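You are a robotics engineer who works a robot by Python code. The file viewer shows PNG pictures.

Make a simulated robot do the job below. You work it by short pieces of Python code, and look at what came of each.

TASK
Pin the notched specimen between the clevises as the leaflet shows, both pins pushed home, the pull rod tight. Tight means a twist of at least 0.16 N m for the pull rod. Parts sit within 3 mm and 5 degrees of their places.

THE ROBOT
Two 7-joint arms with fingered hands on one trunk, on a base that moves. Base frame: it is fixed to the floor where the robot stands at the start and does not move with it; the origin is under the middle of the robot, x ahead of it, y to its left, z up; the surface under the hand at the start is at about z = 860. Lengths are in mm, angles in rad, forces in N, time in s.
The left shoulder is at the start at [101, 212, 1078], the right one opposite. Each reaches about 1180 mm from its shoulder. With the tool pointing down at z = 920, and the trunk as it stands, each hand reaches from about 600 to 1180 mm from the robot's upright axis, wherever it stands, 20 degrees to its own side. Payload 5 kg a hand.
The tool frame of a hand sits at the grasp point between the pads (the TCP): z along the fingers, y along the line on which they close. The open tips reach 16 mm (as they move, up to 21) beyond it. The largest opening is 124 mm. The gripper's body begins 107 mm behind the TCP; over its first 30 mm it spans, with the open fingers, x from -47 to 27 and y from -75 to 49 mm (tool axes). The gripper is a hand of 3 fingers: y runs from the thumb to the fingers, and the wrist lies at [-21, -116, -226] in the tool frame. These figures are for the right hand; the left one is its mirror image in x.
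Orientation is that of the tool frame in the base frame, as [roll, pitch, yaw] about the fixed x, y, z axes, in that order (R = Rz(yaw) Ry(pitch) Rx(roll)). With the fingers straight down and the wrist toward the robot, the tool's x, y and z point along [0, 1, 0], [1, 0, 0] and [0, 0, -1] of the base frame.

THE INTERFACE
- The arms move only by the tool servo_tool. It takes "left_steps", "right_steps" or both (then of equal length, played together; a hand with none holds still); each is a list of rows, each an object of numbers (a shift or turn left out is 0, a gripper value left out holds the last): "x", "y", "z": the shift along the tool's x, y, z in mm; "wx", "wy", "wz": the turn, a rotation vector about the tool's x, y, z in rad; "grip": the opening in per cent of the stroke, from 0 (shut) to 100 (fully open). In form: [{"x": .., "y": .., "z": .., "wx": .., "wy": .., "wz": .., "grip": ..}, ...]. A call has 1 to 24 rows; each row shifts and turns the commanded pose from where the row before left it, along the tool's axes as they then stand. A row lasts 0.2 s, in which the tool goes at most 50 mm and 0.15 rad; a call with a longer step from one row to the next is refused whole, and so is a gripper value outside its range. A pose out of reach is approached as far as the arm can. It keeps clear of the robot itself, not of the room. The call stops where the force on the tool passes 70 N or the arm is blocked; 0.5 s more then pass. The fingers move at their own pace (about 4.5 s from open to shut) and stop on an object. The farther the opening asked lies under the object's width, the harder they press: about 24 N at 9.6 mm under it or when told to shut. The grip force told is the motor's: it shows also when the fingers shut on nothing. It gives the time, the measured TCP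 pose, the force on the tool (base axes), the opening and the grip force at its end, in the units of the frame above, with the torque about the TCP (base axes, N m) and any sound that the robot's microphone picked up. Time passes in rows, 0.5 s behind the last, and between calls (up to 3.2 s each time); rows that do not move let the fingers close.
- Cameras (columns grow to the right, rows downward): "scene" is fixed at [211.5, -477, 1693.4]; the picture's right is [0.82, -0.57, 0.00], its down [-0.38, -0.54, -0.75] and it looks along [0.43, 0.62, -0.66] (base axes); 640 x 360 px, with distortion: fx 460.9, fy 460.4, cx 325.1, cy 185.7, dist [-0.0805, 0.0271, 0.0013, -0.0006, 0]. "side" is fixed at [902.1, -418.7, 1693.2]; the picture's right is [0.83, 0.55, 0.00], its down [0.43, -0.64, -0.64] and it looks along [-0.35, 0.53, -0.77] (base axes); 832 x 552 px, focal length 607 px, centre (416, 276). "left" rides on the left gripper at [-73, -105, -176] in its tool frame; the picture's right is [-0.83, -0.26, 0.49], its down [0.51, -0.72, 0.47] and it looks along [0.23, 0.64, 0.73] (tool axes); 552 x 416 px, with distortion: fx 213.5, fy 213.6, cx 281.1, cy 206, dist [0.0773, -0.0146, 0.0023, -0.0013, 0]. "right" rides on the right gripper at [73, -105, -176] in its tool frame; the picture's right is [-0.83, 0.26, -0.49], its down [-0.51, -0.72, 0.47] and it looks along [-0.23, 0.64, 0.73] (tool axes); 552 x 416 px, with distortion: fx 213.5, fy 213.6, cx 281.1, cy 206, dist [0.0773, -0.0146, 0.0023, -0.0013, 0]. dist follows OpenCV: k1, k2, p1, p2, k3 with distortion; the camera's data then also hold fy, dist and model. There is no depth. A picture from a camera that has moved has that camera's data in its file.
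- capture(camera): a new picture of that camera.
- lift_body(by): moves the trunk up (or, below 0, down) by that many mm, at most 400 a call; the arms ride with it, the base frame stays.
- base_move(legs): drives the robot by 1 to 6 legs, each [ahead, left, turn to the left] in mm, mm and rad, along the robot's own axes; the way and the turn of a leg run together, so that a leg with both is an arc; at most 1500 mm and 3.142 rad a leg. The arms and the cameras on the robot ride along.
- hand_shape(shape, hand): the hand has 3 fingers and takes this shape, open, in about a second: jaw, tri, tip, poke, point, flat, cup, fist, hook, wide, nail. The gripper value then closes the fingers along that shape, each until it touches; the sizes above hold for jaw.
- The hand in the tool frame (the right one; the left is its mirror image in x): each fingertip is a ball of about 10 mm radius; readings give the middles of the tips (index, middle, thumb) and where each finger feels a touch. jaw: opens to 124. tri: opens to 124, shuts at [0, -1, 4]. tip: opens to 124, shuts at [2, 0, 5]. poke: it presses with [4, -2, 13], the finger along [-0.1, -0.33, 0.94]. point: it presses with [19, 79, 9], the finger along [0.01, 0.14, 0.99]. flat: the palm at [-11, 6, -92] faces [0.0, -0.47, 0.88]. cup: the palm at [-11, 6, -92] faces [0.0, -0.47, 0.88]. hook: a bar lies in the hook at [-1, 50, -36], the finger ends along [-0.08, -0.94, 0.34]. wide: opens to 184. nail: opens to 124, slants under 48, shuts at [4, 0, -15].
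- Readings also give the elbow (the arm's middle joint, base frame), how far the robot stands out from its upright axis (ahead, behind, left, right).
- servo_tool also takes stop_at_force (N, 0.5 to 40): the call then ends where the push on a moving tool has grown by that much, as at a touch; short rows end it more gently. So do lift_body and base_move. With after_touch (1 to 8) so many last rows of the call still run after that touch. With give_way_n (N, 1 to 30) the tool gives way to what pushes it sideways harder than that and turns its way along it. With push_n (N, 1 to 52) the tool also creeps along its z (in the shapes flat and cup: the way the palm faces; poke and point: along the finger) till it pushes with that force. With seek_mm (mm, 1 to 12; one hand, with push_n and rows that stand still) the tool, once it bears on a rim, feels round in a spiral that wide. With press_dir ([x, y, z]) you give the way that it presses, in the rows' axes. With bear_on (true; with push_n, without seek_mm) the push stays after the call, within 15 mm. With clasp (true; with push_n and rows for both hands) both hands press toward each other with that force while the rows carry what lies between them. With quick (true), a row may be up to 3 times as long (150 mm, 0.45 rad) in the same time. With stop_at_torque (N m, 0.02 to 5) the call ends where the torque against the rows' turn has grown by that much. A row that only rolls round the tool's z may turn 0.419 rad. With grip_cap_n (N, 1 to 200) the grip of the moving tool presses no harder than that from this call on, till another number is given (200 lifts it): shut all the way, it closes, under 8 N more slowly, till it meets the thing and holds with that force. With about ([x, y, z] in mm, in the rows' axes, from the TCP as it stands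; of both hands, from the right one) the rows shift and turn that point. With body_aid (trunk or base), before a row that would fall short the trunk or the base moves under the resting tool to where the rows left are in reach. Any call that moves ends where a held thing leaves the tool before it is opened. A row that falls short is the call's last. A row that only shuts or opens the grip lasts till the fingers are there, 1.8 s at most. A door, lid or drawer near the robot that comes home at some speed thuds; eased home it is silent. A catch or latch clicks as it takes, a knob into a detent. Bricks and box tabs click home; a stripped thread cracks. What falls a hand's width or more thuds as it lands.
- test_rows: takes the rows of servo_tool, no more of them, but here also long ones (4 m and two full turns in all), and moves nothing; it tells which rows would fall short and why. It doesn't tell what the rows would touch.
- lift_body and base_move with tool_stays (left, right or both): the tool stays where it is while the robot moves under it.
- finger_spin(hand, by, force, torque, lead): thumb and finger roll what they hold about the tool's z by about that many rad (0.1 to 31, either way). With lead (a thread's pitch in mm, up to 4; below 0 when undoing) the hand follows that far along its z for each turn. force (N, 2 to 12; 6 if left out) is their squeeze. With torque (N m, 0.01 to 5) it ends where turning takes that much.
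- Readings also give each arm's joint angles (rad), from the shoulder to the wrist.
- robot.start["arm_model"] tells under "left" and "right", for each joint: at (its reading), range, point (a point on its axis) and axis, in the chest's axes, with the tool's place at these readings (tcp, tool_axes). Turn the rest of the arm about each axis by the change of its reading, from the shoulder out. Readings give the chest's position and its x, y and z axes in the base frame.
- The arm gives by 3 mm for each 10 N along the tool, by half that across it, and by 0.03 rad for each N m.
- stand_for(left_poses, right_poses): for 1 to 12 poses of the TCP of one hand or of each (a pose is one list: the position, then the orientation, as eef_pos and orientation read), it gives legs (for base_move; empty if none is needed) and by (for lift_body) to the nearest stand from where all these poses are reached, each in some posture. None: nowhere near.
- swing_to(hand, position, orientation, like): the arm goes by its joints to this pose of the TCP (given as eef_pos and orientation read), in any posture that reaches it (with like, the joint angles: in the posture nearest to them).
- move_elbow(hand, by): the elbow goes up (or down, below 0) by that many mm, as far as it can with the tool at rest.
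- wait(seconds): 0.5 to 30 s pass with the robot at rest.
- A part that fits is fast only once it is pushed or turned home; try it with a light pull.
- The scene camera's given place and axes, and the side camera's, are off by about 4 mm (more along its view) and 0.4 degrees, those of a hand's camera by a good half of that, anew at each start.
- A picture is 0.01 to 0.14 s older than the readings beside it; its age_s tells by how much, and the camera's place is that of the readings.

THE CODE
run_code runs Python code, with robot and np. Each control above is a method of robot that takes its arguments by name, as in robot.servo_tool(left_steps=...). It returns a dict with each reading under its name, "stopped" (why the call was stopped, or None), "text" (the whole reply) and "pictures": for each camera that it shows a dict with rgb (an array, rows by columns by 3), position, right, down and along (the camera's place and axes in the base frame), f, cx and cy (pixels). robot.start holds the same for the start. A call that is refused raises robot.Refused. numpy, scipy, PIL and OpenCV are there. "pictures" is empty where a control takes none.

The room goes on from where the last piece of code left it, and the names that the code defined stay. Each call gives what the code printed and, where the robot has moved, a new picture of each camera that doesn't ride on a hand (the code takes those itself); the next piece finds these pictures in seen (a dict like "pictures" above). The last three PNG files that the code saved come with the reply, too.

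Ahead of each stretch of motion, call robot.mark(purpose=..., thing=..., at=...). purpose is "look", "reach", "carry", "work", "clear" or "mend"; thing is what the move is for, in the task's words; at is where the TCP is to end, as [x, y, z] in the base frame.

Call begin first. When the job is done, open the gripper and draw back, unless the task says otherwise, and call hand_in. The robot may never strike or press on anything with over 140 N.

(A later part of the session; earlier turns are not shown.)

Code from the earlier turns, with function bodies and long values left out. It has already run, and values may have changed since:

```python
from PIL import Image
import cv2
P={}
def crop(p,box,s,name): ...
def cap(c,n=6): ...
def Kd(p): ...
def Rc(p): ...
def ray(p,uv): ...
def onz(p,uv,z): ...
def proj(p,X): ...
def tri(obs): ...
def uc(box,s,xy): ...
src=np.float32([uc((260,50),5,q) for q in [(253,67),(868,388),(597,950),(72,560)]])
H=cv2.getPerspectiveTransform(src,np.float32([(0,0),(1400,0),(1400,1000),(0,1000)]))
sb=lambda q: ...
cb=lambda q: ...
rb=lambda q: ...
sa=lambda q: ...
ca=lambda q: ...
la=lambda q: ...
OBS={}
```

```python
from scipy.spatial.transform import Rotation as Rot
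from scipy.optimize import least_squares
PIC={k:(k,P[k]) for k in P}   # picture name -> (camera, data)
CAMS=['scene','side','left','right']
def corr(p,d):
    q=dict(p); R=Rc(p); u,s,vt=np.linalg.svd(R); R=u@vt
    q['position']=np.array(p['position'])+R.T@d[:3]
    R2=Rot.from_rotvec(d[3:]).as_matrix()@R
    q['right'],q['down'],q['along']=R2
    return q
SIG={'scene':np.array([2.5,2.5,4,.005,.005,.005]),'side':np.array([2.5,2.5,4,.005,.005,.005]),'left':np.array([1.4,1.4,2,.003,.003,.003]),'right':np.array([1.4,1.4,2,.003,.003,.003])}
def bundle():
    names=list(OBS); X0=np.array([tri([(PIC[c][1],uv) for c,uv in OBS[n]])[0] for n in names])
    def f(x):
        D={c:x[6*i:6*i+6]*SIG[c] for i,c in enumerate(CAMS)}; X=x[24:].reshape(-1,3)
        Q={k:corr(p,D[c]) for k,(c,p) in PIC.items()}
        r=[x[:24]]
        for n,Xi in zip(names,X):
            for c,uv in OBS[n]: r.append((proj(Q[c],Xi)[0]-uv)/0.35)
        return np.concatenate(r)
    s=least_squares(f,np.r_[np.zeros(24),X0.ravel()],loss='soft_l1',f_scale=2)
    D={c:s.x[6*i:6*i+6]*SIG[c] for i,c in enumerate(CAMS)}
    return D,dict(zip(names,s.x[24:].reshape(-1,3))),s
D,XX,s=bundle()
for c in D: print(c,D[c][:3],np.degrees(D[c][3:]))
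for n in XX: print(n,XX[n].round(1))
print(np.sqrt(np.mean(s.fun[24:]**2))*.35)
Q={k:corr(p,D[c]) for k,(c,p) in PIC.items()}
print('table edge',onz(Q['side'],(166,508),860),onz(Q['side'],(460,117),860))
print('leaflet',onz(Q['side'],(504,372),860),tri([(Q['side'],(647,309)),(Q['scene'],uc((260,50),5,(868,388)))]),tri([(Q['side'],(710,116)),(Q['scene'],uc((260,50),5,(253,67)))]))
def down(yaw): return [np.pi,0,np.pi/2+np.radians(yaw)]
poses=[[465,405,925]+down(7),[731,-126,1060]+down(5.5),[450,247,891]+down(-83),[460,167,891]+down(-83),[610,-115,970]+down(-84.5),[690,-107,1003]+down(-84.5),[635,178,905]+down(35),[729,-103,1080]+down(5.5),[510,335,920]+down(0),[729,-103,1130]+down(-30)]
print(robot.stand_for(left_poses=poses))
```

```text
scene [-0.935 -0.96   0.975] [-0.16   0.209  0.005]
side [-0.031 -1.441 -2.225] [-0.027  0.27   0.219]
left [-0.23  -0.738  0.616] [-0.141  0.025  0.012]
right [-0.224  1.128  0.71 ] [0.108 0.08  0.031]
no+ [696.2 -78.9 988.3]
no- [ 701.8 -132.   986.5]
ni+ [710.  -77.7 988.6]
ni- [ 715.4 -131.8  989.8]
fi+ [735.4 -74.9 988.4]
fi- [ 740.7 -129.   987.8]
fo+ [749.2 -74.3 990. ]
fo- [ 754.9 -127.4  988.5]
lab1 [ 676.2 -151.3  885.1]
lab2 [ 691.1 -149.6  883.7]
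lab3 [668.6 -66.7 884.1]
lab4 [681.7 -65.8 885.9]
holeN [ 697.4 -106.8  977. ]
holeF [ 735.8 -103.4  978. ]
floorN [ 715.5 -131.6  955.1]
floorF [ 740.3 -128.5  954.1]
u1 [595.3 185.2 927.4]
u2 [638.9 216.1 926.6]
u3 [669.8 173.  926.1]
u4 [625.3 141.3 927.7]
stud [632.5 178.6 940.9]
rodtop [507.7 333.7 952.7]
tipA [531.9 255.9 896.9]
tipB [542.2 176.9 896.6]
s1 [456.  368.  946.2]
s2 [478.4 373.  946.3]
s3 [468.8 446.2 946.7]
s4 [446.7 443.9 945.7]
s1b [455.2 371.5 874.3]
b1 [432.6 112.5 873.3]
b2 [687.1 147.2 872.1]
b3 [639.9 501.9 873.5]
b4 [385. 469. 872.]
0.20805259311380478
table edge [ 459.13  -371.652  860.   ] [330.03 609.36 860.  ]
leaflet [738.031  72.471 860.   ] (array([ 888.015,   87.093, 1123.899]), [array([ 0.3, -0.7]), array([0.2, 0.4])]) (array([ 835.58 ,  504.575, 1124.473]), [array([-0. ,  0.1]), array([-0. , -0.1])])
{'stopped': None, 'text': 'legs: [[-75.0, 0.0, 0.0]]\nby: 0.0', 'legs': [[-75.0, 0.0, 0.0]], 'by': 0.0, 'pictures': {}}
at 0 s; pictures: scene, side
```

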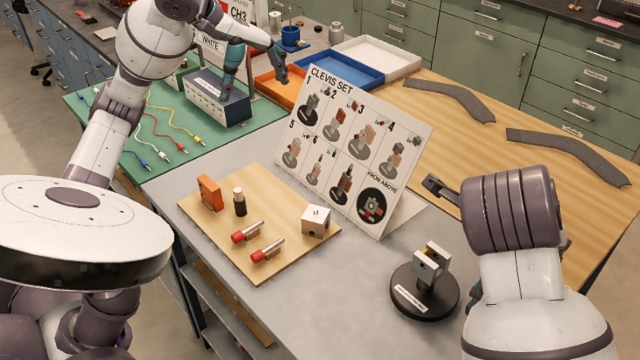

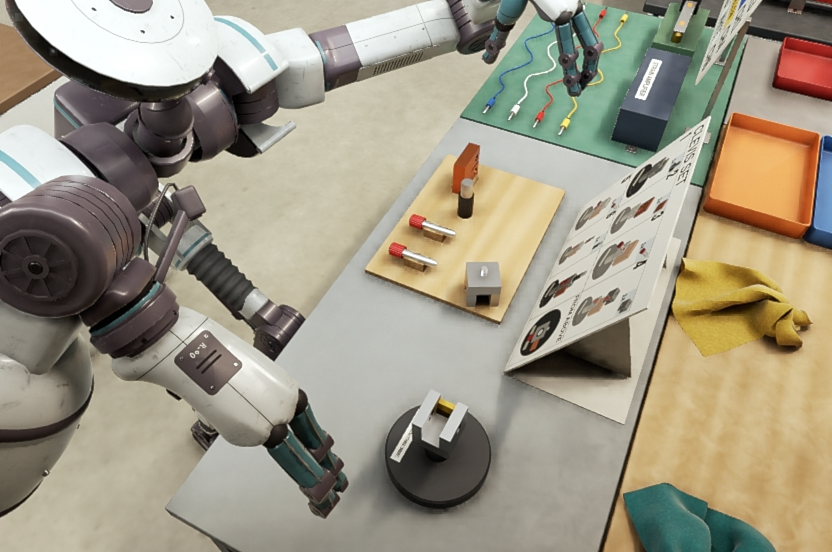

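```python
AM=robot.start['arm_model']
def fk(h,q,cp,cR):
    m=AM[h]; R=np.eye(3); t=np.zeros(3); pts=[]
    for i in range(7):
        a=np.array(m['axis'][i]);a/=np.linalg.norm(a);p=np.array(m['point'][i])
        pts.append(cp+cR@(R@p+t))
        Ri=Rot.from_rotvec(a*(q[i]-m['at'][i])).as_matrix()
        t=t+R@(p-Ri@p); R=R@Ri
    return cp+cR@(R@np.array(m['tcp'])+t), cR@R@np.array(m['tool_axes']).T, np.array(pts)
st=robot.start
cp0=np.array(st['chest position']);cR0=np.array(st['chest axes']).T
print(fk('left',st['left_joint angles'],cp0,cR0))
def RE(o): return Rot.from_euler('xyz',o).as_matrix()
def ik(h,pos,R,q0,cp,cR):
    rg=np.array(AM[h]['range']);mid=rg.mean(1);hw=(rg[:,1]-rg[:,0])/2
    def f(q):
        p,Rq,_=fk(h,q,cp,cR)
        return np.r_[p-pos,300*Rot.from_matrix(Rq@R.T).as_rotvec(),1.0*((q-mid)/hw)**5,0.1*(q-q0)]
    s=least_squares(f,np.clip(q0,rg[:,0]+1e-3,rg[:,1]-1e-3),bounds=(rg[:,0],rg[:,1]),max_nfev=150)
    return s.x,np.linalg.norm(s.fun[:6]),np.min(hw-abs(s.x-mid))
for d in [(0,0,0),(-150,0,0),(0,0,200),(-150,0,200)]:
    print(d); q=np.array(st['left_joint angles'])
    for p in poses:
        q,e,mg=ik('left',np.array(p[:3]),RE(p[3:]),q,cp0+d,cR0); print(p[:3],q.round(2),round(e,1),round(mg,2),fk('left',q,cp0+d,cR0)[2][3].round())
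```

```text
(array([ 590.661,  350.748, 1197.433]), array([[-0.001,  1.   , -0.001],
       [ 1.   ,  0.001,  0.001],
       [ 0.001, -0.001, -1.   ]]), array([[ 100.862,  127.9  , 1077.584],
       [ 100.862,  211.7  , 1077.584],
       [ 165.993,  339.546, 1072.483],
       [ 337.372,  628.976, 1089.52 ],
       [ 397.44 ,  563.003, 1204.852],
       [ 474.991,  371.836, 1423.05 ],
       [ 508.126,  371.881, 1379.118]]))
(0, 0, 0)
[465, 405, 925] [ 2.16  1.83 -1.28  2.51  1.35 -1.27  0.85] 21.6 0.0 [  11.  683. 1092.]
[731, -126, 1060] [ 2.57  0.3  -1.54  1.76  1.28 -1.63  1.53] 0.0 0.38 [ 539.  319. 1242.]
[450, 247, 891] [ 1.95  1.53 -1.19  2.43  2.01 -1.11 -0.61] 0.0 0.08 [ 157.  688. 1076.]
[460, 167, 891] [ 1.86  1.31 -1.08  2.46  1.84 -1.12 -0.34] 0.0 0.05 [ 253.  665. 1040.]
[610, -115, 970] [ 2.13  0.51 -1.22  1.96  1.64 -1.24 -0.02] 0.0 0.55 [ 535.  415. 1057.]
[690, -107, 1003] [ 2.17  0.46 -1.2   1.74  1.72 -1.29 -0.2 ] 0.0 0.72 [ 544.  395. 1074.]
[635, 178, 905] [ 2.54  0.87 -1.81  2.31  1.16 -1.73  2.  ] 0.0 0.2 [ 419.  556. 1179.]
[729, -103, 1080] [ 2.58  0.34 -1.52  1.78  1.31 -1.64  1.5 ] 0.0 0.37 [ 531.  339. 1249.]
[510, 335, 920] [ 2.19  1.61 -1.33  2.51  1.27 -1.32  0.94] 15.5 0.0 [ 118.  691. 1086.]
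[729, -103, 1130] [ 2.44  0.41 -1.26  1.73  1.38 -1.49  0.81] 0.0 0.52 [ 538.  373. 1192.]
(-150, 0, 0)
[465, 405, 925] [ 1.82  1.52 -0.98  2.28  1.18 -1.32  0.91] 0.0 0.23 [   9.  688. 1075.]
[731, -126, 1060] [ 2.46  0.19 -1.49  1.33  1.17 -1.54  1.22] 0.0 0.47 [ 412.  269. 1198.]
[450, 247, 891] [ 1.86  1.24 -1.07  2.08  1.94 -1.25 -0.66] 0.0 0.44 [ 132.  653. 1029.]
[460, 167, 891] [ 1.9   1.09 -1.11  2.1   1.84 -1.22 -0.49] 0.0 0.42 [ 195.  620. 1017.]
[610, -115, 970] [ 2.14  0.4  -1.23  1.54  1.72 -1.28 -0.35] 0.0 0.73 [ 405.  365. 1060.]
[690, -107, 1003] [ 2.2   0.3  -1.21  1.24  1.78 -1.35 -0.54] 0.0 0.66 [ 418.  321. 1088.]
[635, 178, 905] [ 2.44  0.76 -1.74  1.93  1.09 -1.63  1.76] 0.0 0.38 [ 313.  516. 1156.]
[729, -103, 1080] [ 2.48  0.23 -1.48  1.35  1.19 -1.55  1.2 ] 0.0 0.46 [ 406.  288. 1209.]
[510, 335, 920] [ 2.08  1.35 -1.26  2.23  1.16 -1.32  0.91] 0.0 0.29 [  91.  671. 1070.]
[729, -103, 1130] [ 2.39  0.27 -1.23  1.29  1.32 -1.43  0.49] 0.0 0.58 [ 412.  306. 1172.]
(0, 0, 200)
[465, 405, 925] [ 0.59  2.   -0.63  2.51  0.34 -0.69  1.74] 10.0 0.0 [ 139.  656. 1455.]
[731, -126, 1060] [ 2.34  0.31 -1.69  1.86  1.02 -1.52  1.69] 0.0 0.49 [ 564.  322. 1333.]
[450, 247, 891] [ 1.61  1.47 -1.39  2.36  1.66 -0.8  -0.75] 0.0 0.16 [ 174.  684. 1235.]
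[460, 167, 891] [ 1.5   1.28 -1.25  2.39  1.45 -0.87 -0.46] 0.0 0.13 [ 238.  660. 1175.]
[610, -115, 970] [ 1.84  0.53 -1.33  1.98  1.36 -1.1  -0.1 ] 0.0 0.53 [ 505.  425. 1131.]
[690, -107, 1003] [ 1.91  0.5  -1.29  1.78  1.5  -1.12 -0.27] 0.0 0.73 [ 521.  410. 1158.]
[635, 178, 905] [ 2.15  0.85 -1.88  2.26  0.75 -1.65  2.11] 0.0 0.25 [ 442.  548. 1247.]
[729, -103, 1080] [ 2.38  0.35 -1.69  1.9   1.05 -1.51  1.68] 0.0 0.49 [ 556.  345. 1350.]
[510, 335, 920] [ 1.63  1.58 -1.41  2.51  0.6  -1.02  1.23] 1.3 0.0 [ 129.  690. 1266.]
[729, -103, 1130] [ 2.21  0.48 -1.4   1.9   1.12 -1.33  0.93] 0.0 0.61 [ 542.  400. 1284.]
(-150, 0, 200)
[465, 405, 925] [ 1.43  1.49 -1.08  2.25  0.76 -1.02  1.11] 0.0 0.26 [  11.  686. 1241.]
[731, -126, 1060] [ 2.22  0.23 -1.57  1.44  0.95 -1.42  1.36] 0.0 0.59 [ 425.  285. 1284.]
[450, 247, 891] [ 1.53  1.2  -1.13  2.02  1.74 -1.01 -0.83] 0.0 0.5 [ 118.  646. 1162.]
[460, 167, 891] [ 1.55  1.05 -1.13  2.03  1.6  -1.03 -0.64] 0.0 0.48 [ 168.  612. 1127.]
[610, -115, 970] [ 1.88  0.41 -1.27  1.56  1.52 -1.13 -0.44] 0.0 0.81 [ 382.  372. 1140.]
[690, -107, 1003] [ 1.95  0.33 -1.25  1.3   1.63 -1.19 -0.61] 0.0 0.73 [ 402.  333. 1170.]
[635, 178, 905] [ 2.09  0.75 -1.74  1.88  0.78 -1.52  1.85] 0.0 0.48 [ 323.  510. 1226.]
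[729, -103, 1080] [ 2.26  0.27 -1.59  1.48  0.99 -1.41  1.35] 0.0 0.59 [ 420.  307. 1302.]
[510, 335, 920] [ 1.74  1.33 -1.37  2.19  0.77 -1.05  1.06] 0.0 0.32 [  87.  668. 1217.]
[729, -103, 1130] [ 2.15  0.35 -1.32  1.46  1.14 -1.25  0.6 ] 0.0 0.75 [ 412.  342. 1261.]
at 0 s; pictures: none, as the robot has not moved
```

```python
print('table behind',onz(Q['side'],(50,80),750),onz(Q['side'],(0,110),750),onz(Q['side'],(50,80),900))
print('cabinet right',onz(Q['right'],(345,320),0),onz(Q['right'],(350,410),0))
last=dict(robot.start)
def upd(r,show=True):
    last.update({k:v for k,v in r.items() if k!='pictures'})
    if show:
        print('stop:',r.get('stopped'),'| t',r.get('clock'),'pos',r.get('left_eef_pos'),'ori',r.get('left_orientation'),'F',r.get('left_wrist_force'),'T',r.get('left_torque'),'open',r.get('left_opening'),'gf',r.get('left_finger_force'))
        known=set(robot.start)
        for k in r:
            if k not in known: print('   ',k,r[k])
    return r
def pose(h='left'): return np.array(last[h+'_eef_pos'],float),RE(last[h+'_orientation'])
def RD(yaw): return RE(down(yaw))
def rows_from(ps,Rs,gs=None):
    rows=[]
    for i in range(1,len(ps)):
        d=Rs[i-1].T@(ps[i]-ps[i-1]); w=Rot.from_matrix(Rs[i-1].T@Rs[i]).as_rotvec()
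        r=dict(x=d[0],y=d[1],z=d[2],wx=w[0],wy=w[1],wz=w[2]); r={k:float(v) for k,v in r.items()}
        if gs is not None and gs[i] is not None: r['grip']=float(gs[i])
        rows.append(r)
    return rows
def plan(wps,R1=None,grip=None,h='left',v=42,blend=40,rot=(0,1),acc=12,start=None,gat=0,wmax=0.13):
    p0,R0=start if start is not None else pose(h)
    W=[p0]+[np.array(w,float) for w in wps]; R1=R0 if R1 is None else R1
    pts=[W[0]]
    for i in range(1,len(W)-1):
        a,b,c=W[i-1],W[i],W[i+1]; la_,lc=np.linalg.norm(a-b),np.linalg.norm(c-b)
        A=b+(a-b)/la_*min(blend,la_*.5);Cc=b+(c-b)/lc*min(blend,lc*.5)
        for t in np.linspace(0,1,15): pts.append((1-t)**2*A+2*t*(1-t)*b+t*t*Cc)
    pts.append(W[-1]); pts=np.array(pts)
    sl=np.r_[0,np.cumsum(np.linalg.norm(np.diff(pts,axis=0),axis=1))]+np.arange(len(pts))*1e-9; Lt=sl[-1]
    rv=Rot.from_matrix(R0.T@R1).as_rotvec()
    for n in range(1,200):
        k=np.arange(n); sp=np.minimum(v,np.minimum(acc*(k+1),acc*(n-k)))
        if sp.sum()<Lt: continue
        u=np.r_[0,np.cumsum(sp)]/sp.sum()
        ur=np.clip((u-rot[0])/(rot[1]-rot[0]),0,1)
        if np.max(np.diff(ur))*np.linalg.norm(rv)<=wmax: break
    ps=[np.array([np.interp(x*Lt,sl,pts[:,j]) for j in range(3)]) for x in u]
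    Rs=[R0@Rot.from_rotvec(rv*x).as_matrix() for x in ur]
    return rows_from(ps,Rs,[grip if x>=gat else None for x in u])
def run(rows,h='left',**kw):
    for i in range(0,len(rows),24):
        r=upd(robot.servo_tool(**{h+'_steps':rows[i:i+24]},**kw))
        if r['stopped']: break
    return r
def G(mm): return float(np.clip(mm/124*100,0,100))
def snap(name,c='left',n=4):
    p=cap(c,n); PIC[name]=(c,p); return corr(p,D[c])
```

```text
table behind [-781.107  256.002  750.   ] [-766.667   96.127  750.   ] [-514.142  148.956  900.   ]
cabinet right [ 1098.447 -1407.874     0.   ] [  645.023 -1476.55      0.   ]
at 0 s; pictures: none, as the robot has not moved
```

```python
robot.mark(purpose='reach',thing='notched specimen',at=[463,402,931])
r=upd(robot.base_move(legs=[[-130,-100,0]]))
print(r['text'])
rows=plan([[463,402,1060],[463,402,990]],RD(7),grip=G(56),blend=60)
t=robot.test_rows(left_steps=rows); print(len(rows),t['text'])
Q['l1']=snap('l1'); Q['r1']=snap('r1','right')
Image.fromarray(Q['l1']['rgb']).save('a.png');Image.fromarray(Q['r1']['rgb']).save('b.png')
```

```text
stop: None | t 2.2 pos [463.7, 252.5, 1196.8] ori [-3.141, 0.0, 1.574] F [0.7, -0.1, 0.0] T [-0.02, 0.01, 0.01] open 123.7 gf 0.0
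clock: 2.2
left_eef_pos: [463.7, 252.5, 1196.8]
left_orientation: [-3.141, 0.0, 1.574]
left_wrist_force: [0.7, -0.1, 0.0]
left_torque: [-0.02, 0.01, 0.01]
left_opening: 123.7
left_finger_force: 0.0
left_shape: jaw
left_fingertips: [[-8.8, 70.9, 3.2], [16.3, 71.1, 5.1], [-0.4, -71.8, 2.3]]
left_joint angles: [2.131, 1.098, -0.562, 2.066, 1.445, -2.011, 0.78]
left_elbow: [209.0, 528.4, 1087.3]
right_eef_pos: [525.7, -394.1, 1159.9]
right_orientation: [-3.141, -0.001, 1.574]
right_wrist_force: [-0.4, -0.4, -0.5]
right_torque: [-0.03, 0.02, 0.03]
right_opening: 123.4
right_finger_force: 0.1
right_shape: jaw
right_fingertips: [[9.2, 71.0, 3.9], [-15.9, 71.5, 3.9], [0.0, -72.2, 2.2]]
right_joint angles: [2.066, 0.956, -0.609, 2.042, -1.852, 1.986, -2.328]
right_elbow: [268.1, -688.6, 1065.7]
trunk travel left (down, up): [-266.0, 297.0]
robot x, y, heading: [-125.3, -99.4, 0.001]
stands out: [748.0, 298.0, 725.0, 687.0]
chest position: [-42.6, -99.3, 1089.7]
chest axes: [[0.8028, 0.0016, -0.5963], [-0.0023, 1.0, -0.0003], [0.5962, 0.0016, 0.8028]]
9 every row is in reach
left fingertips at the last pose, as now bent (base frame): [[534.0, 402.0, 987.0], [531.0, 426.0, 986.0], [391.0, 393.0, 989.0]]
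at 2 s; pictures: scene, side, a.png, b.png
```

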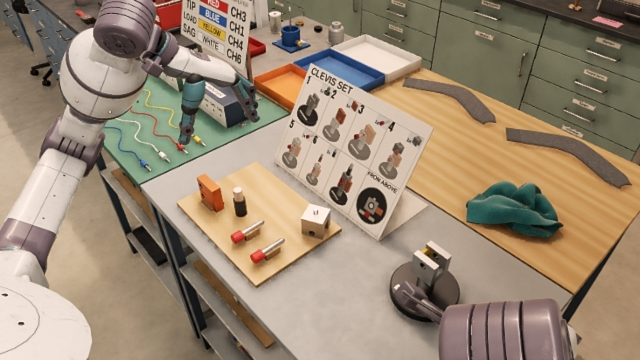

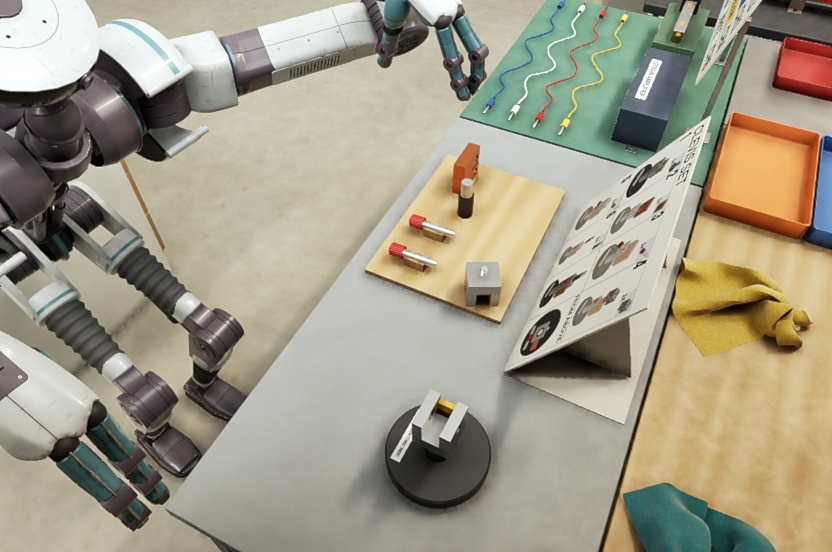

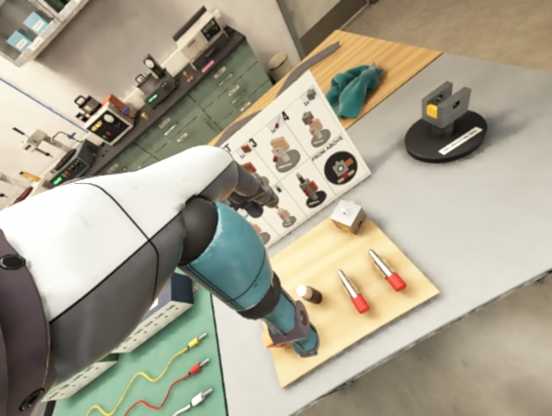

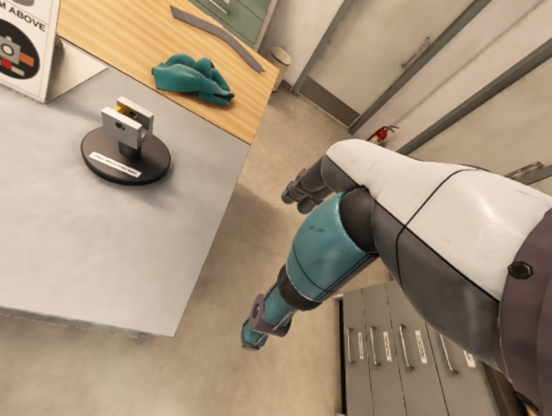

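```python
r=run(rows)
print(r['left_fingertips'],r['left_joint angles'])
Q['l2']=snap('l2')
crop(Q['l2'],(0,0,552,416),2,'a.png')
crop(Q['l1'],(395,70,495,170),10,'b.png')
crop(Q['r1'],(75,90,175,190),10,'c.png')
```

```text
stop: None | t 4.4 pos [462.3, 401.6, 989.3] ori [-3.139, -0.004, 1.692] F [-0.1, -0.2, -0.2] T [0.02, -0.01, -0.01] open 56.4 gf 0.1
    left joints allow a turn about the tool's z of [2.269, -0.873]
[[-8.6, 37.6, 5.9], [15.2, 37.5, 4.9], [0.2, -38.3, 3.7]] [1.759, 1.693, -0.829, 2.169, 1.398, -1.264, 0.653]
at 4 s; pictures: scene, side, a.png, b.png, c.png
```

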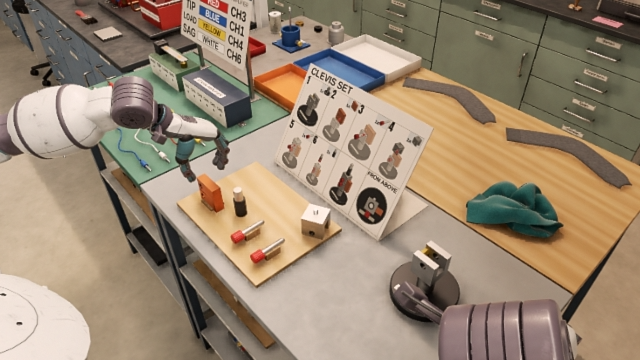

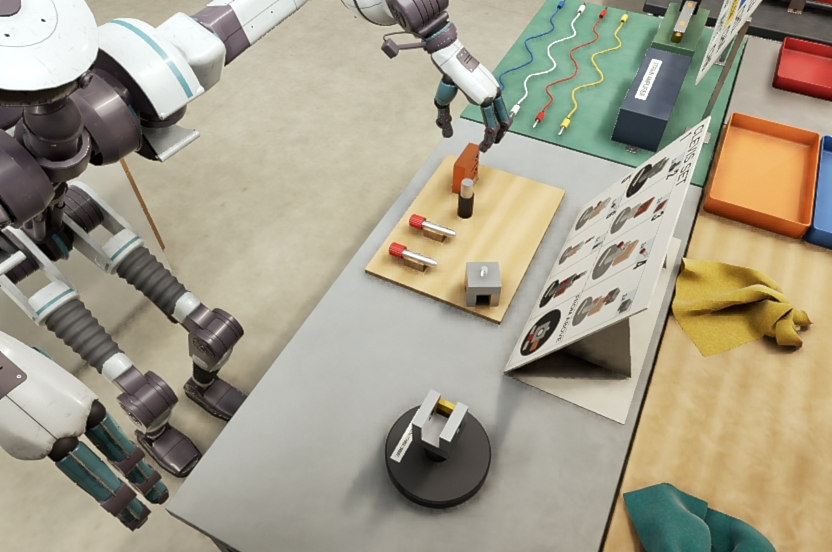

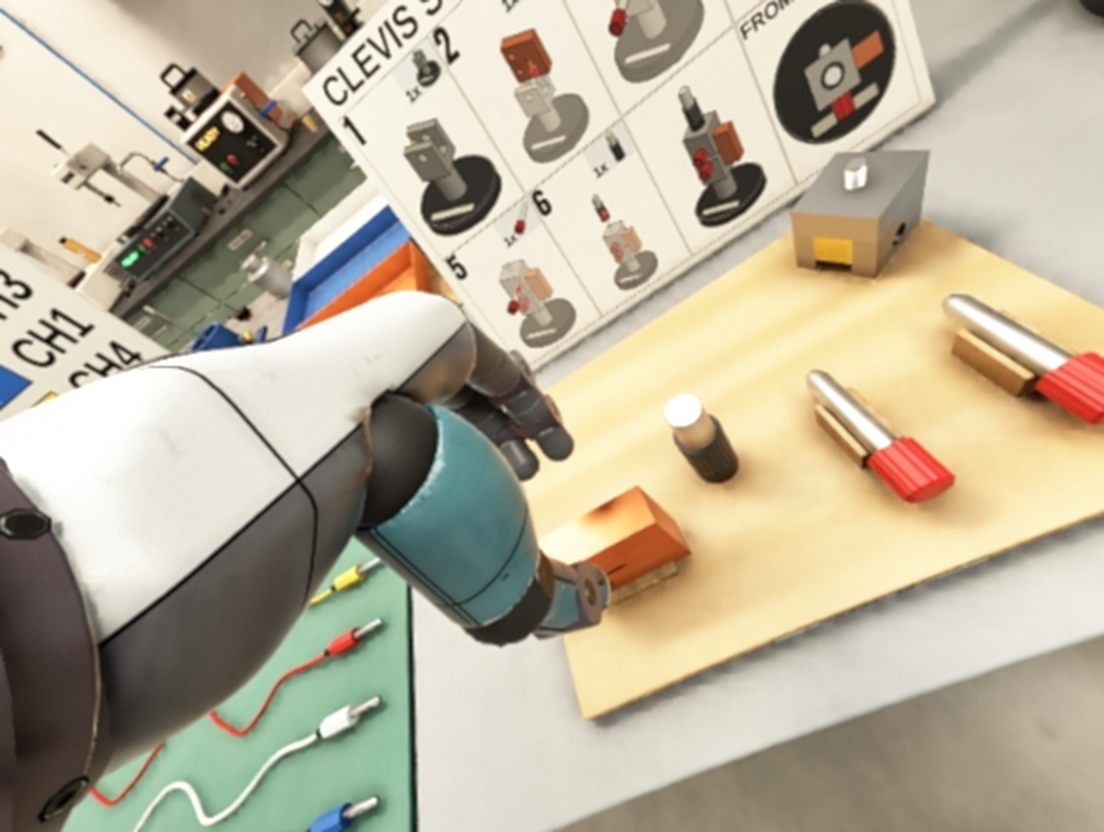

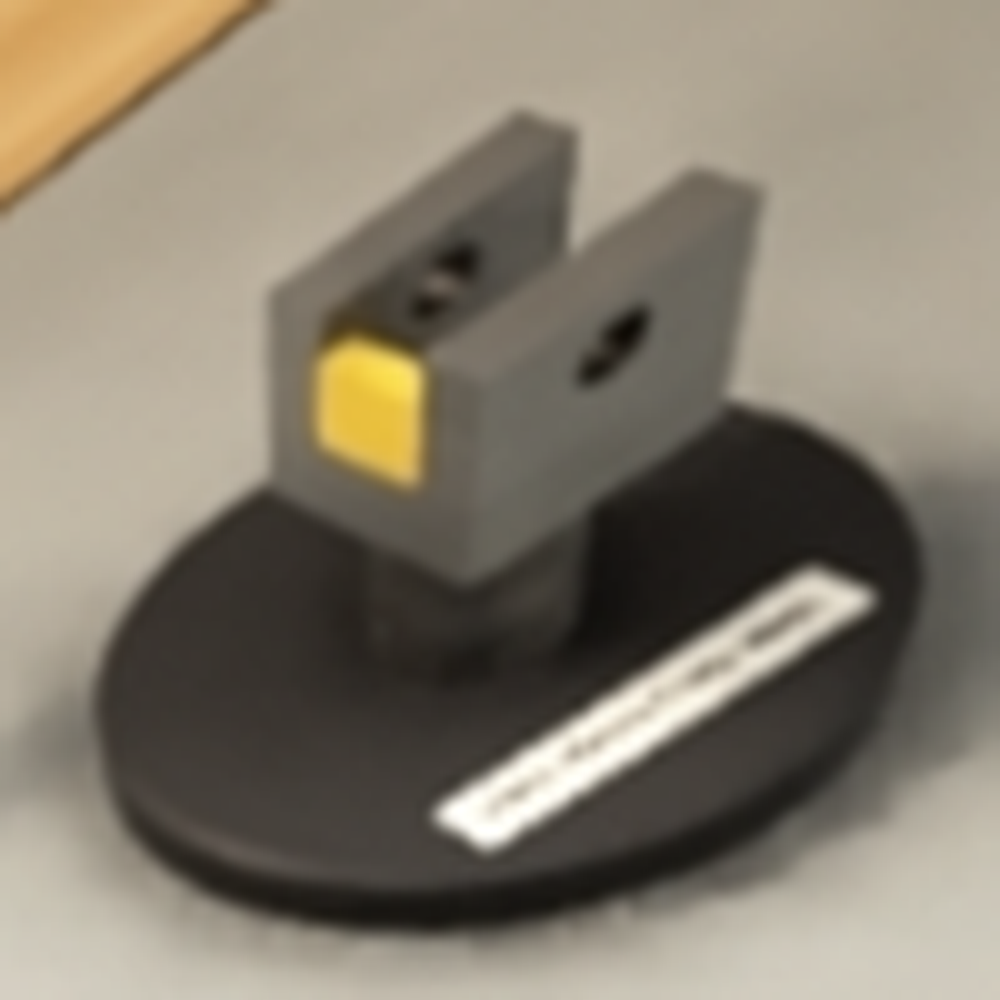

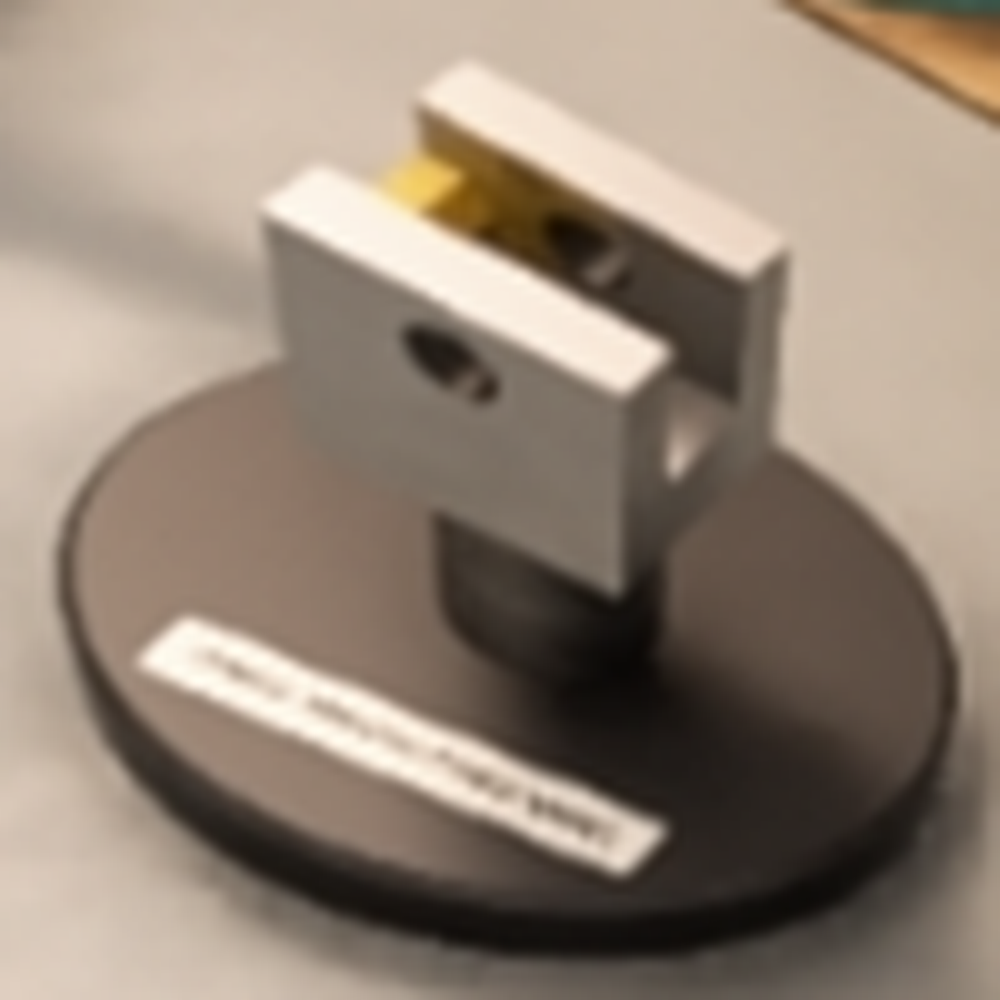

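```python
crop(Q['l2'],(255,185,385,315),8,'a.png')
crop(Q['l2'],(385,60,552,260),6,'b.png')
crop(Q['l1'],(260,190,450,395),5,'c.png')
```

```text
at 4 s; pictures: a.png, b.png, c.png
```

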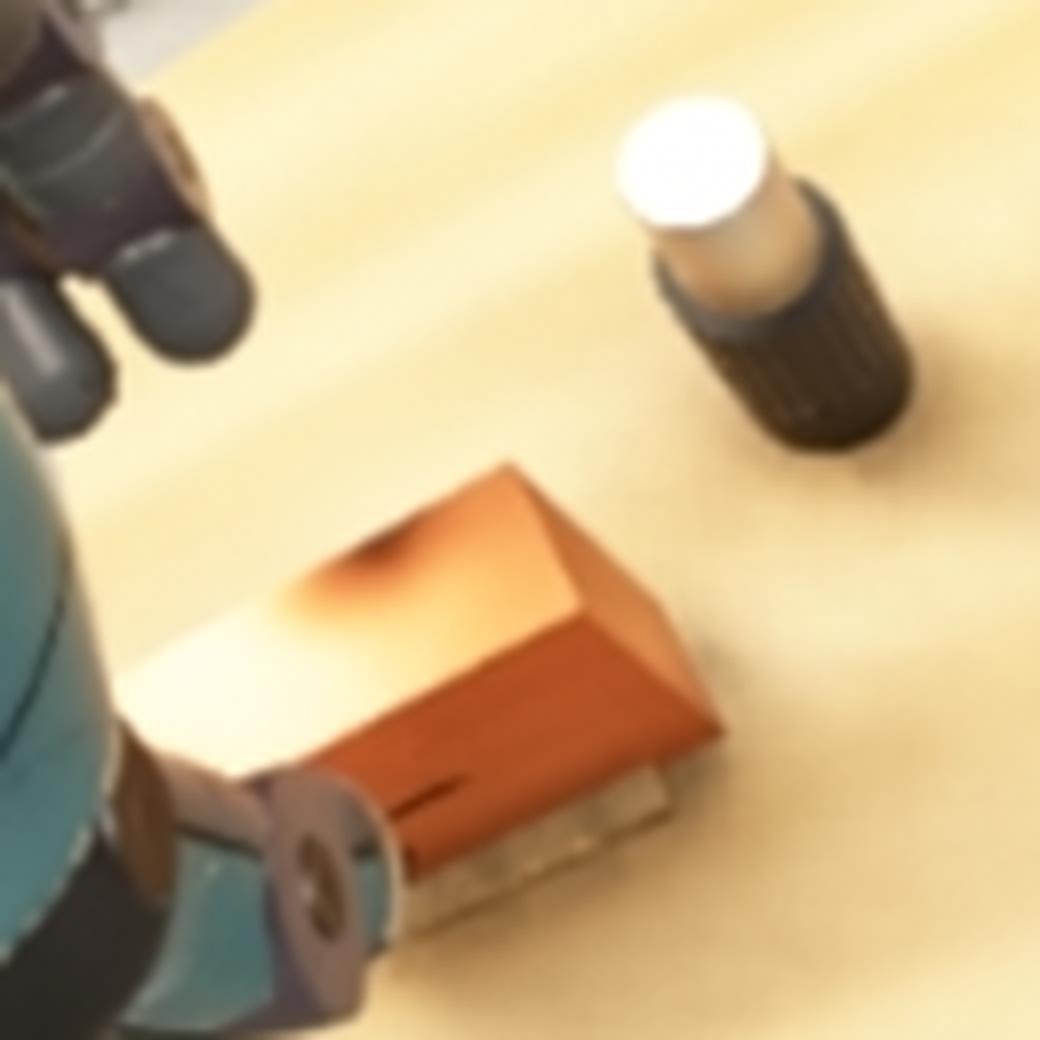

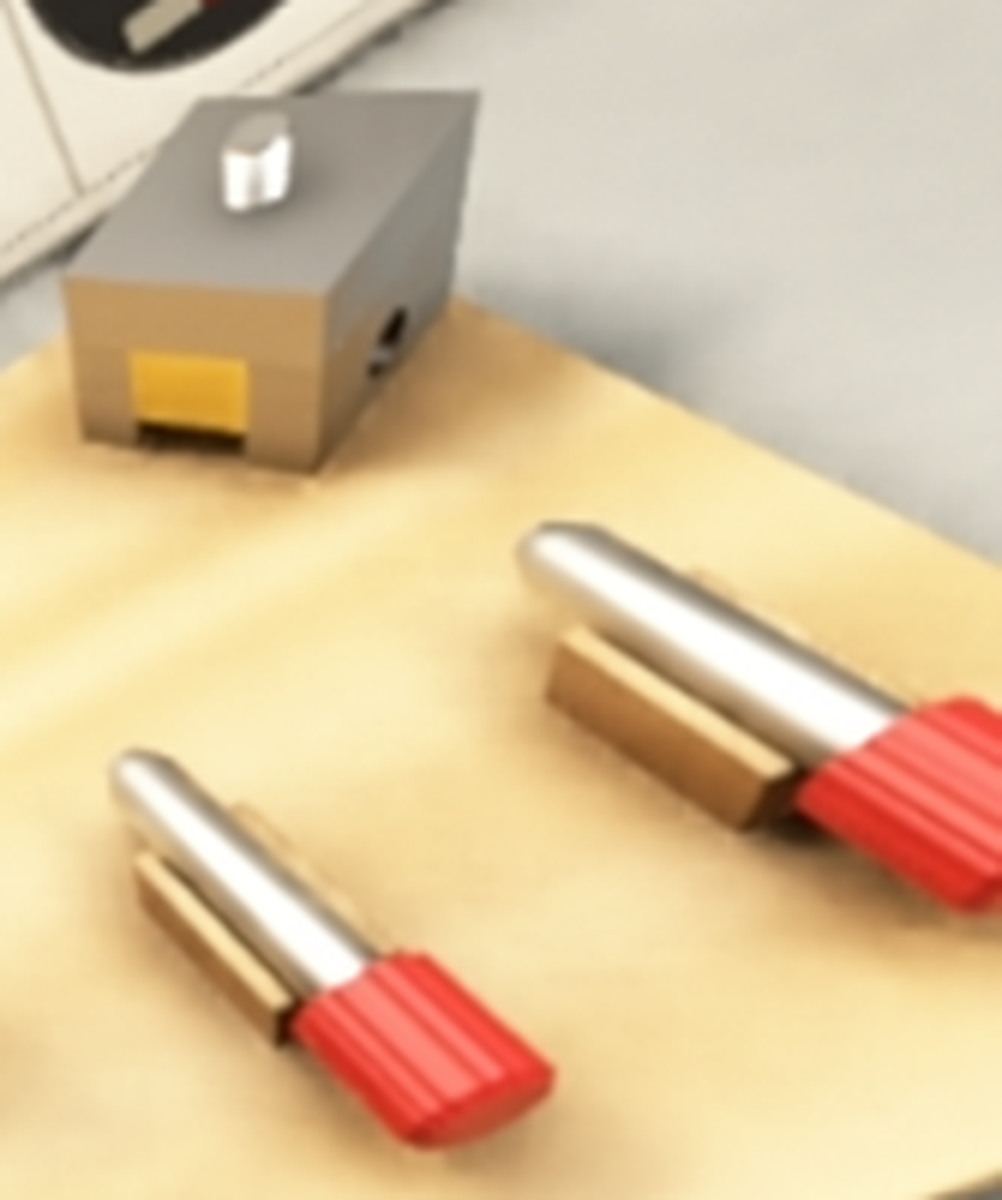

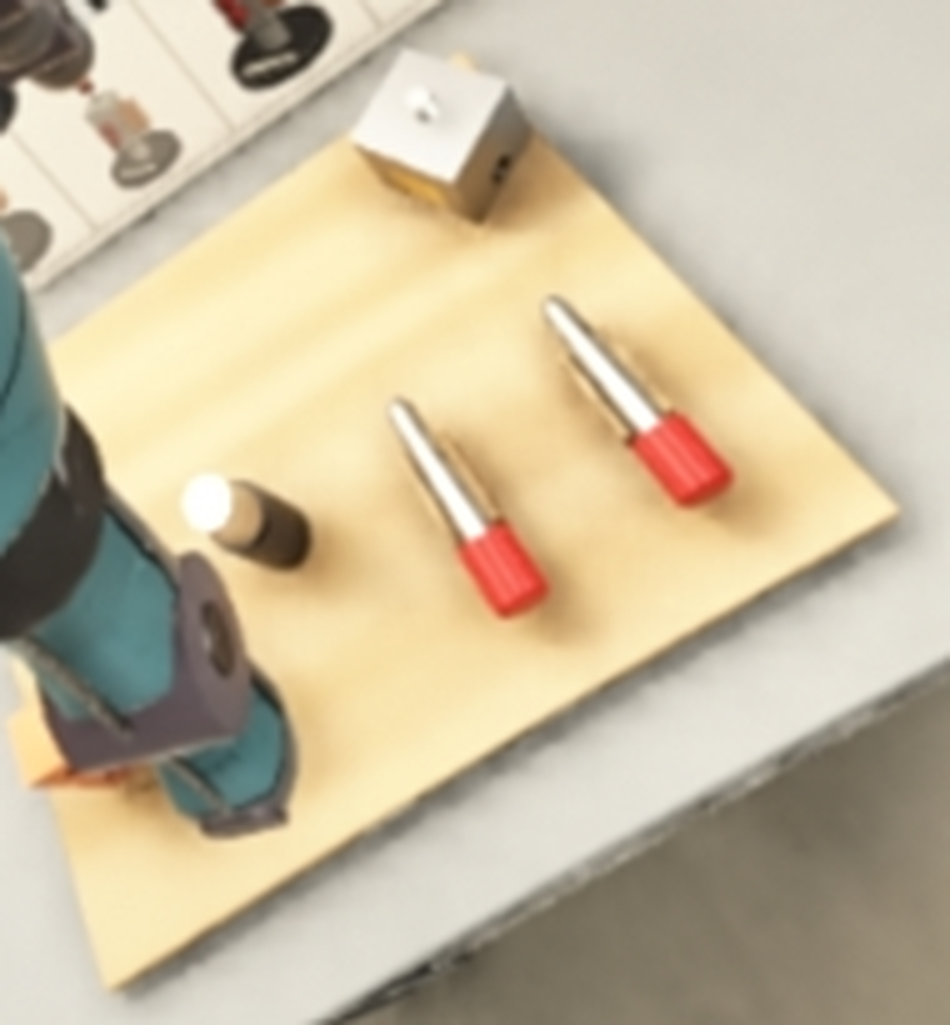

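```python
def add(pic,box,s,d):
    for n,q in d.items(): OBS.setdefault(n,[]).append((pic,uc(box,s,q)))
add('l2',(255,185),8,{'s1':(582,608),'s2':(509,459),'s1b':(727,733),'rodtop':(692,160)})
add('l2',(385,60),6,{'u1':(327,291),'u2':(64,277),'u3':(198,98),'u4':(480,90),'stud':(258,131),'u1b':(316,472),'uhole':(388,342),'u2b':(80,438)})
add('l2',(0,0),2,{'b4':(586,719)})
add('l1',(260,190),5,{'u1':(450,185),'u2':(350,137),'u3':(405,49),'u4':(510,87),'rodtop':(207,501),'b1':(901,511),'b4':(110,989),'u1b':(481,222),'uhole':(503,168)})
add('scene',(170,150),6,{'uhole':(850,497),'u1b':(792,503)})
add('l1',(395,70),10,{'no+':(480,378),'no-':(765,188),'ni-':(697,165),'fi-':(578,130),'fo-':(520,108),'fo+':(266,292),'holeN':(614,345),'holeF':(443,281),'lab1':(880,598),'lab2':(817,566),'lab3':(485,855),'lab4':(430,818),'nob+':(470,585)})
add('r1',(75,90),10,{'no+':(262,208),'no-':(622,398),'ni+':(315,165),'ni-':(673,353),'fi+':(415,100),'fi-':(750,280),'fo+':(465,60),'fo-':(792,243),'holeN':(451,360),'holeF':(588,251),'lab1':(625,878),'lab2':(670,828),'lab3':(137,661),'lab4':(185,617),'floorN':(672,480),'floorF':(740,402)})
def bundle():
    names=[n for n in OBS if len(OBS[n])>1]; X0=np.array([tri([(PIC[c][1],uv) for c,uv in OBS[n]])[0] for n in names])
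    by={}
    for i,n in enumerate(names):
        for c,uv in OBS[n]: by.setdefault(c,[]).append((i,uv))
    hp=[k for k in by if PIC[k][0] in('left','right')]; n0=24+6*len(hp); SP=np.array([.4,.4,.4,.001,.001,.001])
    def unpack(x):
        D={c:x[6*i:6*i+6]*SIG[c] for i,c in enumerate(CAMS)}
        Q={k:corr(PIC[k][1],D[PIC[k][0]]+(x[24+6*hp.index(k):30+6*hp.index(k)]*SP if k in hp else 0)) for k in by}
        return D,Q,x[n0:].reshape(-1,3)
    def f(x):
        D,Q,X=unpack(x); r=[x[:n0]]
        for k,l in by.items(): r.append(((proj(Q[k],X[[i for i,_ in l]])-np.array([u for _,u in l]))/0.3).ravel())
        return np.concatenate(r)
    s=least_squares(f,np.r_[np.zeros(n0),X0.ravel()],loss='soft_l1',f_scale=2)
    D,Qn,X=unpack(s.x); print('rms',np.sqrt(np.mean(s.fun[n0:]**2))*.3, 'pic',s.x[24:n0].reshape(-1,6).round(1))
    return D,Qn,dict(zip(names,X))
D,Qn,XX=bundle(); Q.update(Qn)
for c in D: print(c,D[c][:3],np.degrees(D[c][3:]))
for n in XX: print(n,XX[n].round(1))
```

```text
rms 0.2471209685962088 pic [[-0.5  0.3 -0.   0.2  0.8  0. ]
 [ 0.8  0.4  0.2  0.6 -0.7 -0.2]
 [ 0.5 -0.1  0.1 -0.  -0.8  0. ]
 [-0.5 -0.4  0.  -0.5  0.6  0.4]
 [-0.2 -0.1 -0.1 -0.   0.1 -0.5]]
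scene [-2.24  -1.961  0.587] [-0.097  0.158  0.028]
side [ 0.437 -2.309 -2.457] [0.035 0.269 0.23 ]
left [ 0.576 -0.865  1.838] [ 0.015  0.061 -0.149]
right [-0.086  0.939  0.185] [0.083 0.01  0.012]
no+ [696.4 -78.7 988.2]
no- [ 701.7 -132.2  987. ]
ni+ [710.3 -77.  988. ]
ni- [ 715.8 -131.2  988.3]
fi+ [735.8 -74.3 987.5]
fi- [ 741.2 -128.5  987.2]
fo+ [749.7 -73.3 988.6]
fo- [ 755.3 -127.1  987.8]
lab1 [ 676.6 -150.6  883.4]
lab2 [ 691.4 -149.3  883.5]
lab3 [669.3 -65.5 881.9]
lab4 [682.9 -64.1 882.8]
holeN [ 698.7 -105.5  974.6]
holeF [ 738.3 -101.5  973.9]
floorN [ 715.9 -131.3  954.7]
floorF [ 740.8 -128.3  954.6]
u1 [595.2 186.4 926.2]
u2 [639.2 216.9 925.7]
u3 [670.  173.4 925.7]
u4 [625.3 142.7 925.8]
stud [632.7 179.7 939.7]
rodtop [507.9 334.1 952.1]
tipA [532.  256.9 895.6]
tipB [542.2 178.  895.1]
s1 [455.8 370.7 943.4]
s2 [478.6 374.1 945.3]
s3 [468.9 447.4 945.4]
s4 [446.7 445.  944.4]
s1b [455.3 372.  873.5]
b1 [431.7 114.1 870.6]
b2 [687.3 148.3 870.4]
b3 [640.1 503.1 872.2]
b4 [385.2 468.4 871.6]
u1b [596.  186.2 873.2]
uhole [610.  164.8 886.7]
at 4 s; pictures: none, as the robot has not moved
```

```python
rows=plan([[463.3,403.5,931]],RD(7.3),v=25,acc=9)+[{'grip':0},{}]
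r=run(rows); print(r['text'])
Q['l3']=snap('l3'); Q['s3']=snap('s3','side'); Q['c3']=snap('c3','scene')
crop(Q['l3'],(230,170,400,340),6,'a.png');crop(Q['s3'],(420,110,520,220),9,'b.png');crop(Q['c3'],(170,140,260,230),10,'c.png')
```

```text
stop: None | t 8.2 pos [461.7, 403.6, 932.6] ori [3.134, 0.001, 1.701] F [-0.1, -0.4, -0.7] T [0.02, -0.04, 0.02] open 20.3 gf 23.8
    left_mean force [0.79, 0.21, -0.41]
    left_touch [[-7.4, 12.0, 4.9], [16.1, 12.7, 3.8], [0.6, -11.6, 3.1]]
    right_mean force [-0.23, 0.47, 0.4]
    left joints allow a turn about the tool's z of [2.443, -1.047]
clock: 8.2
left_eef_pos: [461.7, 403.6, 932.6]
left_orientation: [3.134, 0.001, 1.701]
left_wrist_force: [-0.1, -0.4, -0.7]
left_mean force: [0.79, 0.21, -0.41]
left_torque: [0.02, -0.04, 0.02]
left_opening: 20.3
left_finger_force: 23.8
left_shape: jaw
left_fingertips: [[-7.9, 18.9, 5.9], [16.6, 19.2, 5.7], [0.2, -18.5, 3.3]]
left_touch: [[-7.4, 12.0, 4.9], [16.1, 12.7, 3.8], [0.6, -11.6, 3.1]]
left_joint angles: [1.717, 1.73, -0.937, 2.203, 1.312, -1.124, 0.707]
left_elbow: [-60.5, 590.9, 1118.5]
right_eef_pos: [524.6, -393.7, 1160.2]
right_orientation: [-3.141, -0.001, 1.574]
right_wrist_force: [-0.4, 0.3, 0.3]
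right_mean force: [-0.23, 0.47, 0.4]
right_torque: [0.01, -0.01, 0.03]
right_opening: 123.4
right_finger_force: 0.1
right_shape: jaw
right_fingertips: [[9.2, 71.0, 3.9], [-15.9, 71.5, 3.9], [0.0, -72.2, 2.2]]
right_joint angles: [2.068, 0.956, -0.609, 2.042, -1.852, 1.988, -2.328]
right_elbow: [267.3, -690.8, 1063.2]
left joints allow a turn about the tool's z of: [2.443, -1.047]
trunk travel left (down, up): [-266.0, 297.0]
robot x, y, heading: [-125.4, -99.5, 0.001]
stands out: [748.0, 298.0, 771.0, 688.0]
chest position: [-42.2, -99.4, 1089.5]
chest axes: [[0.8027, 0.0018, -0.5963], [-0.0022, 1.0, 0.0001], [0.5963, 0.0012, 0.8027]]
at 8 s; pictures: scene, side, a.png, b.png, c.png
```

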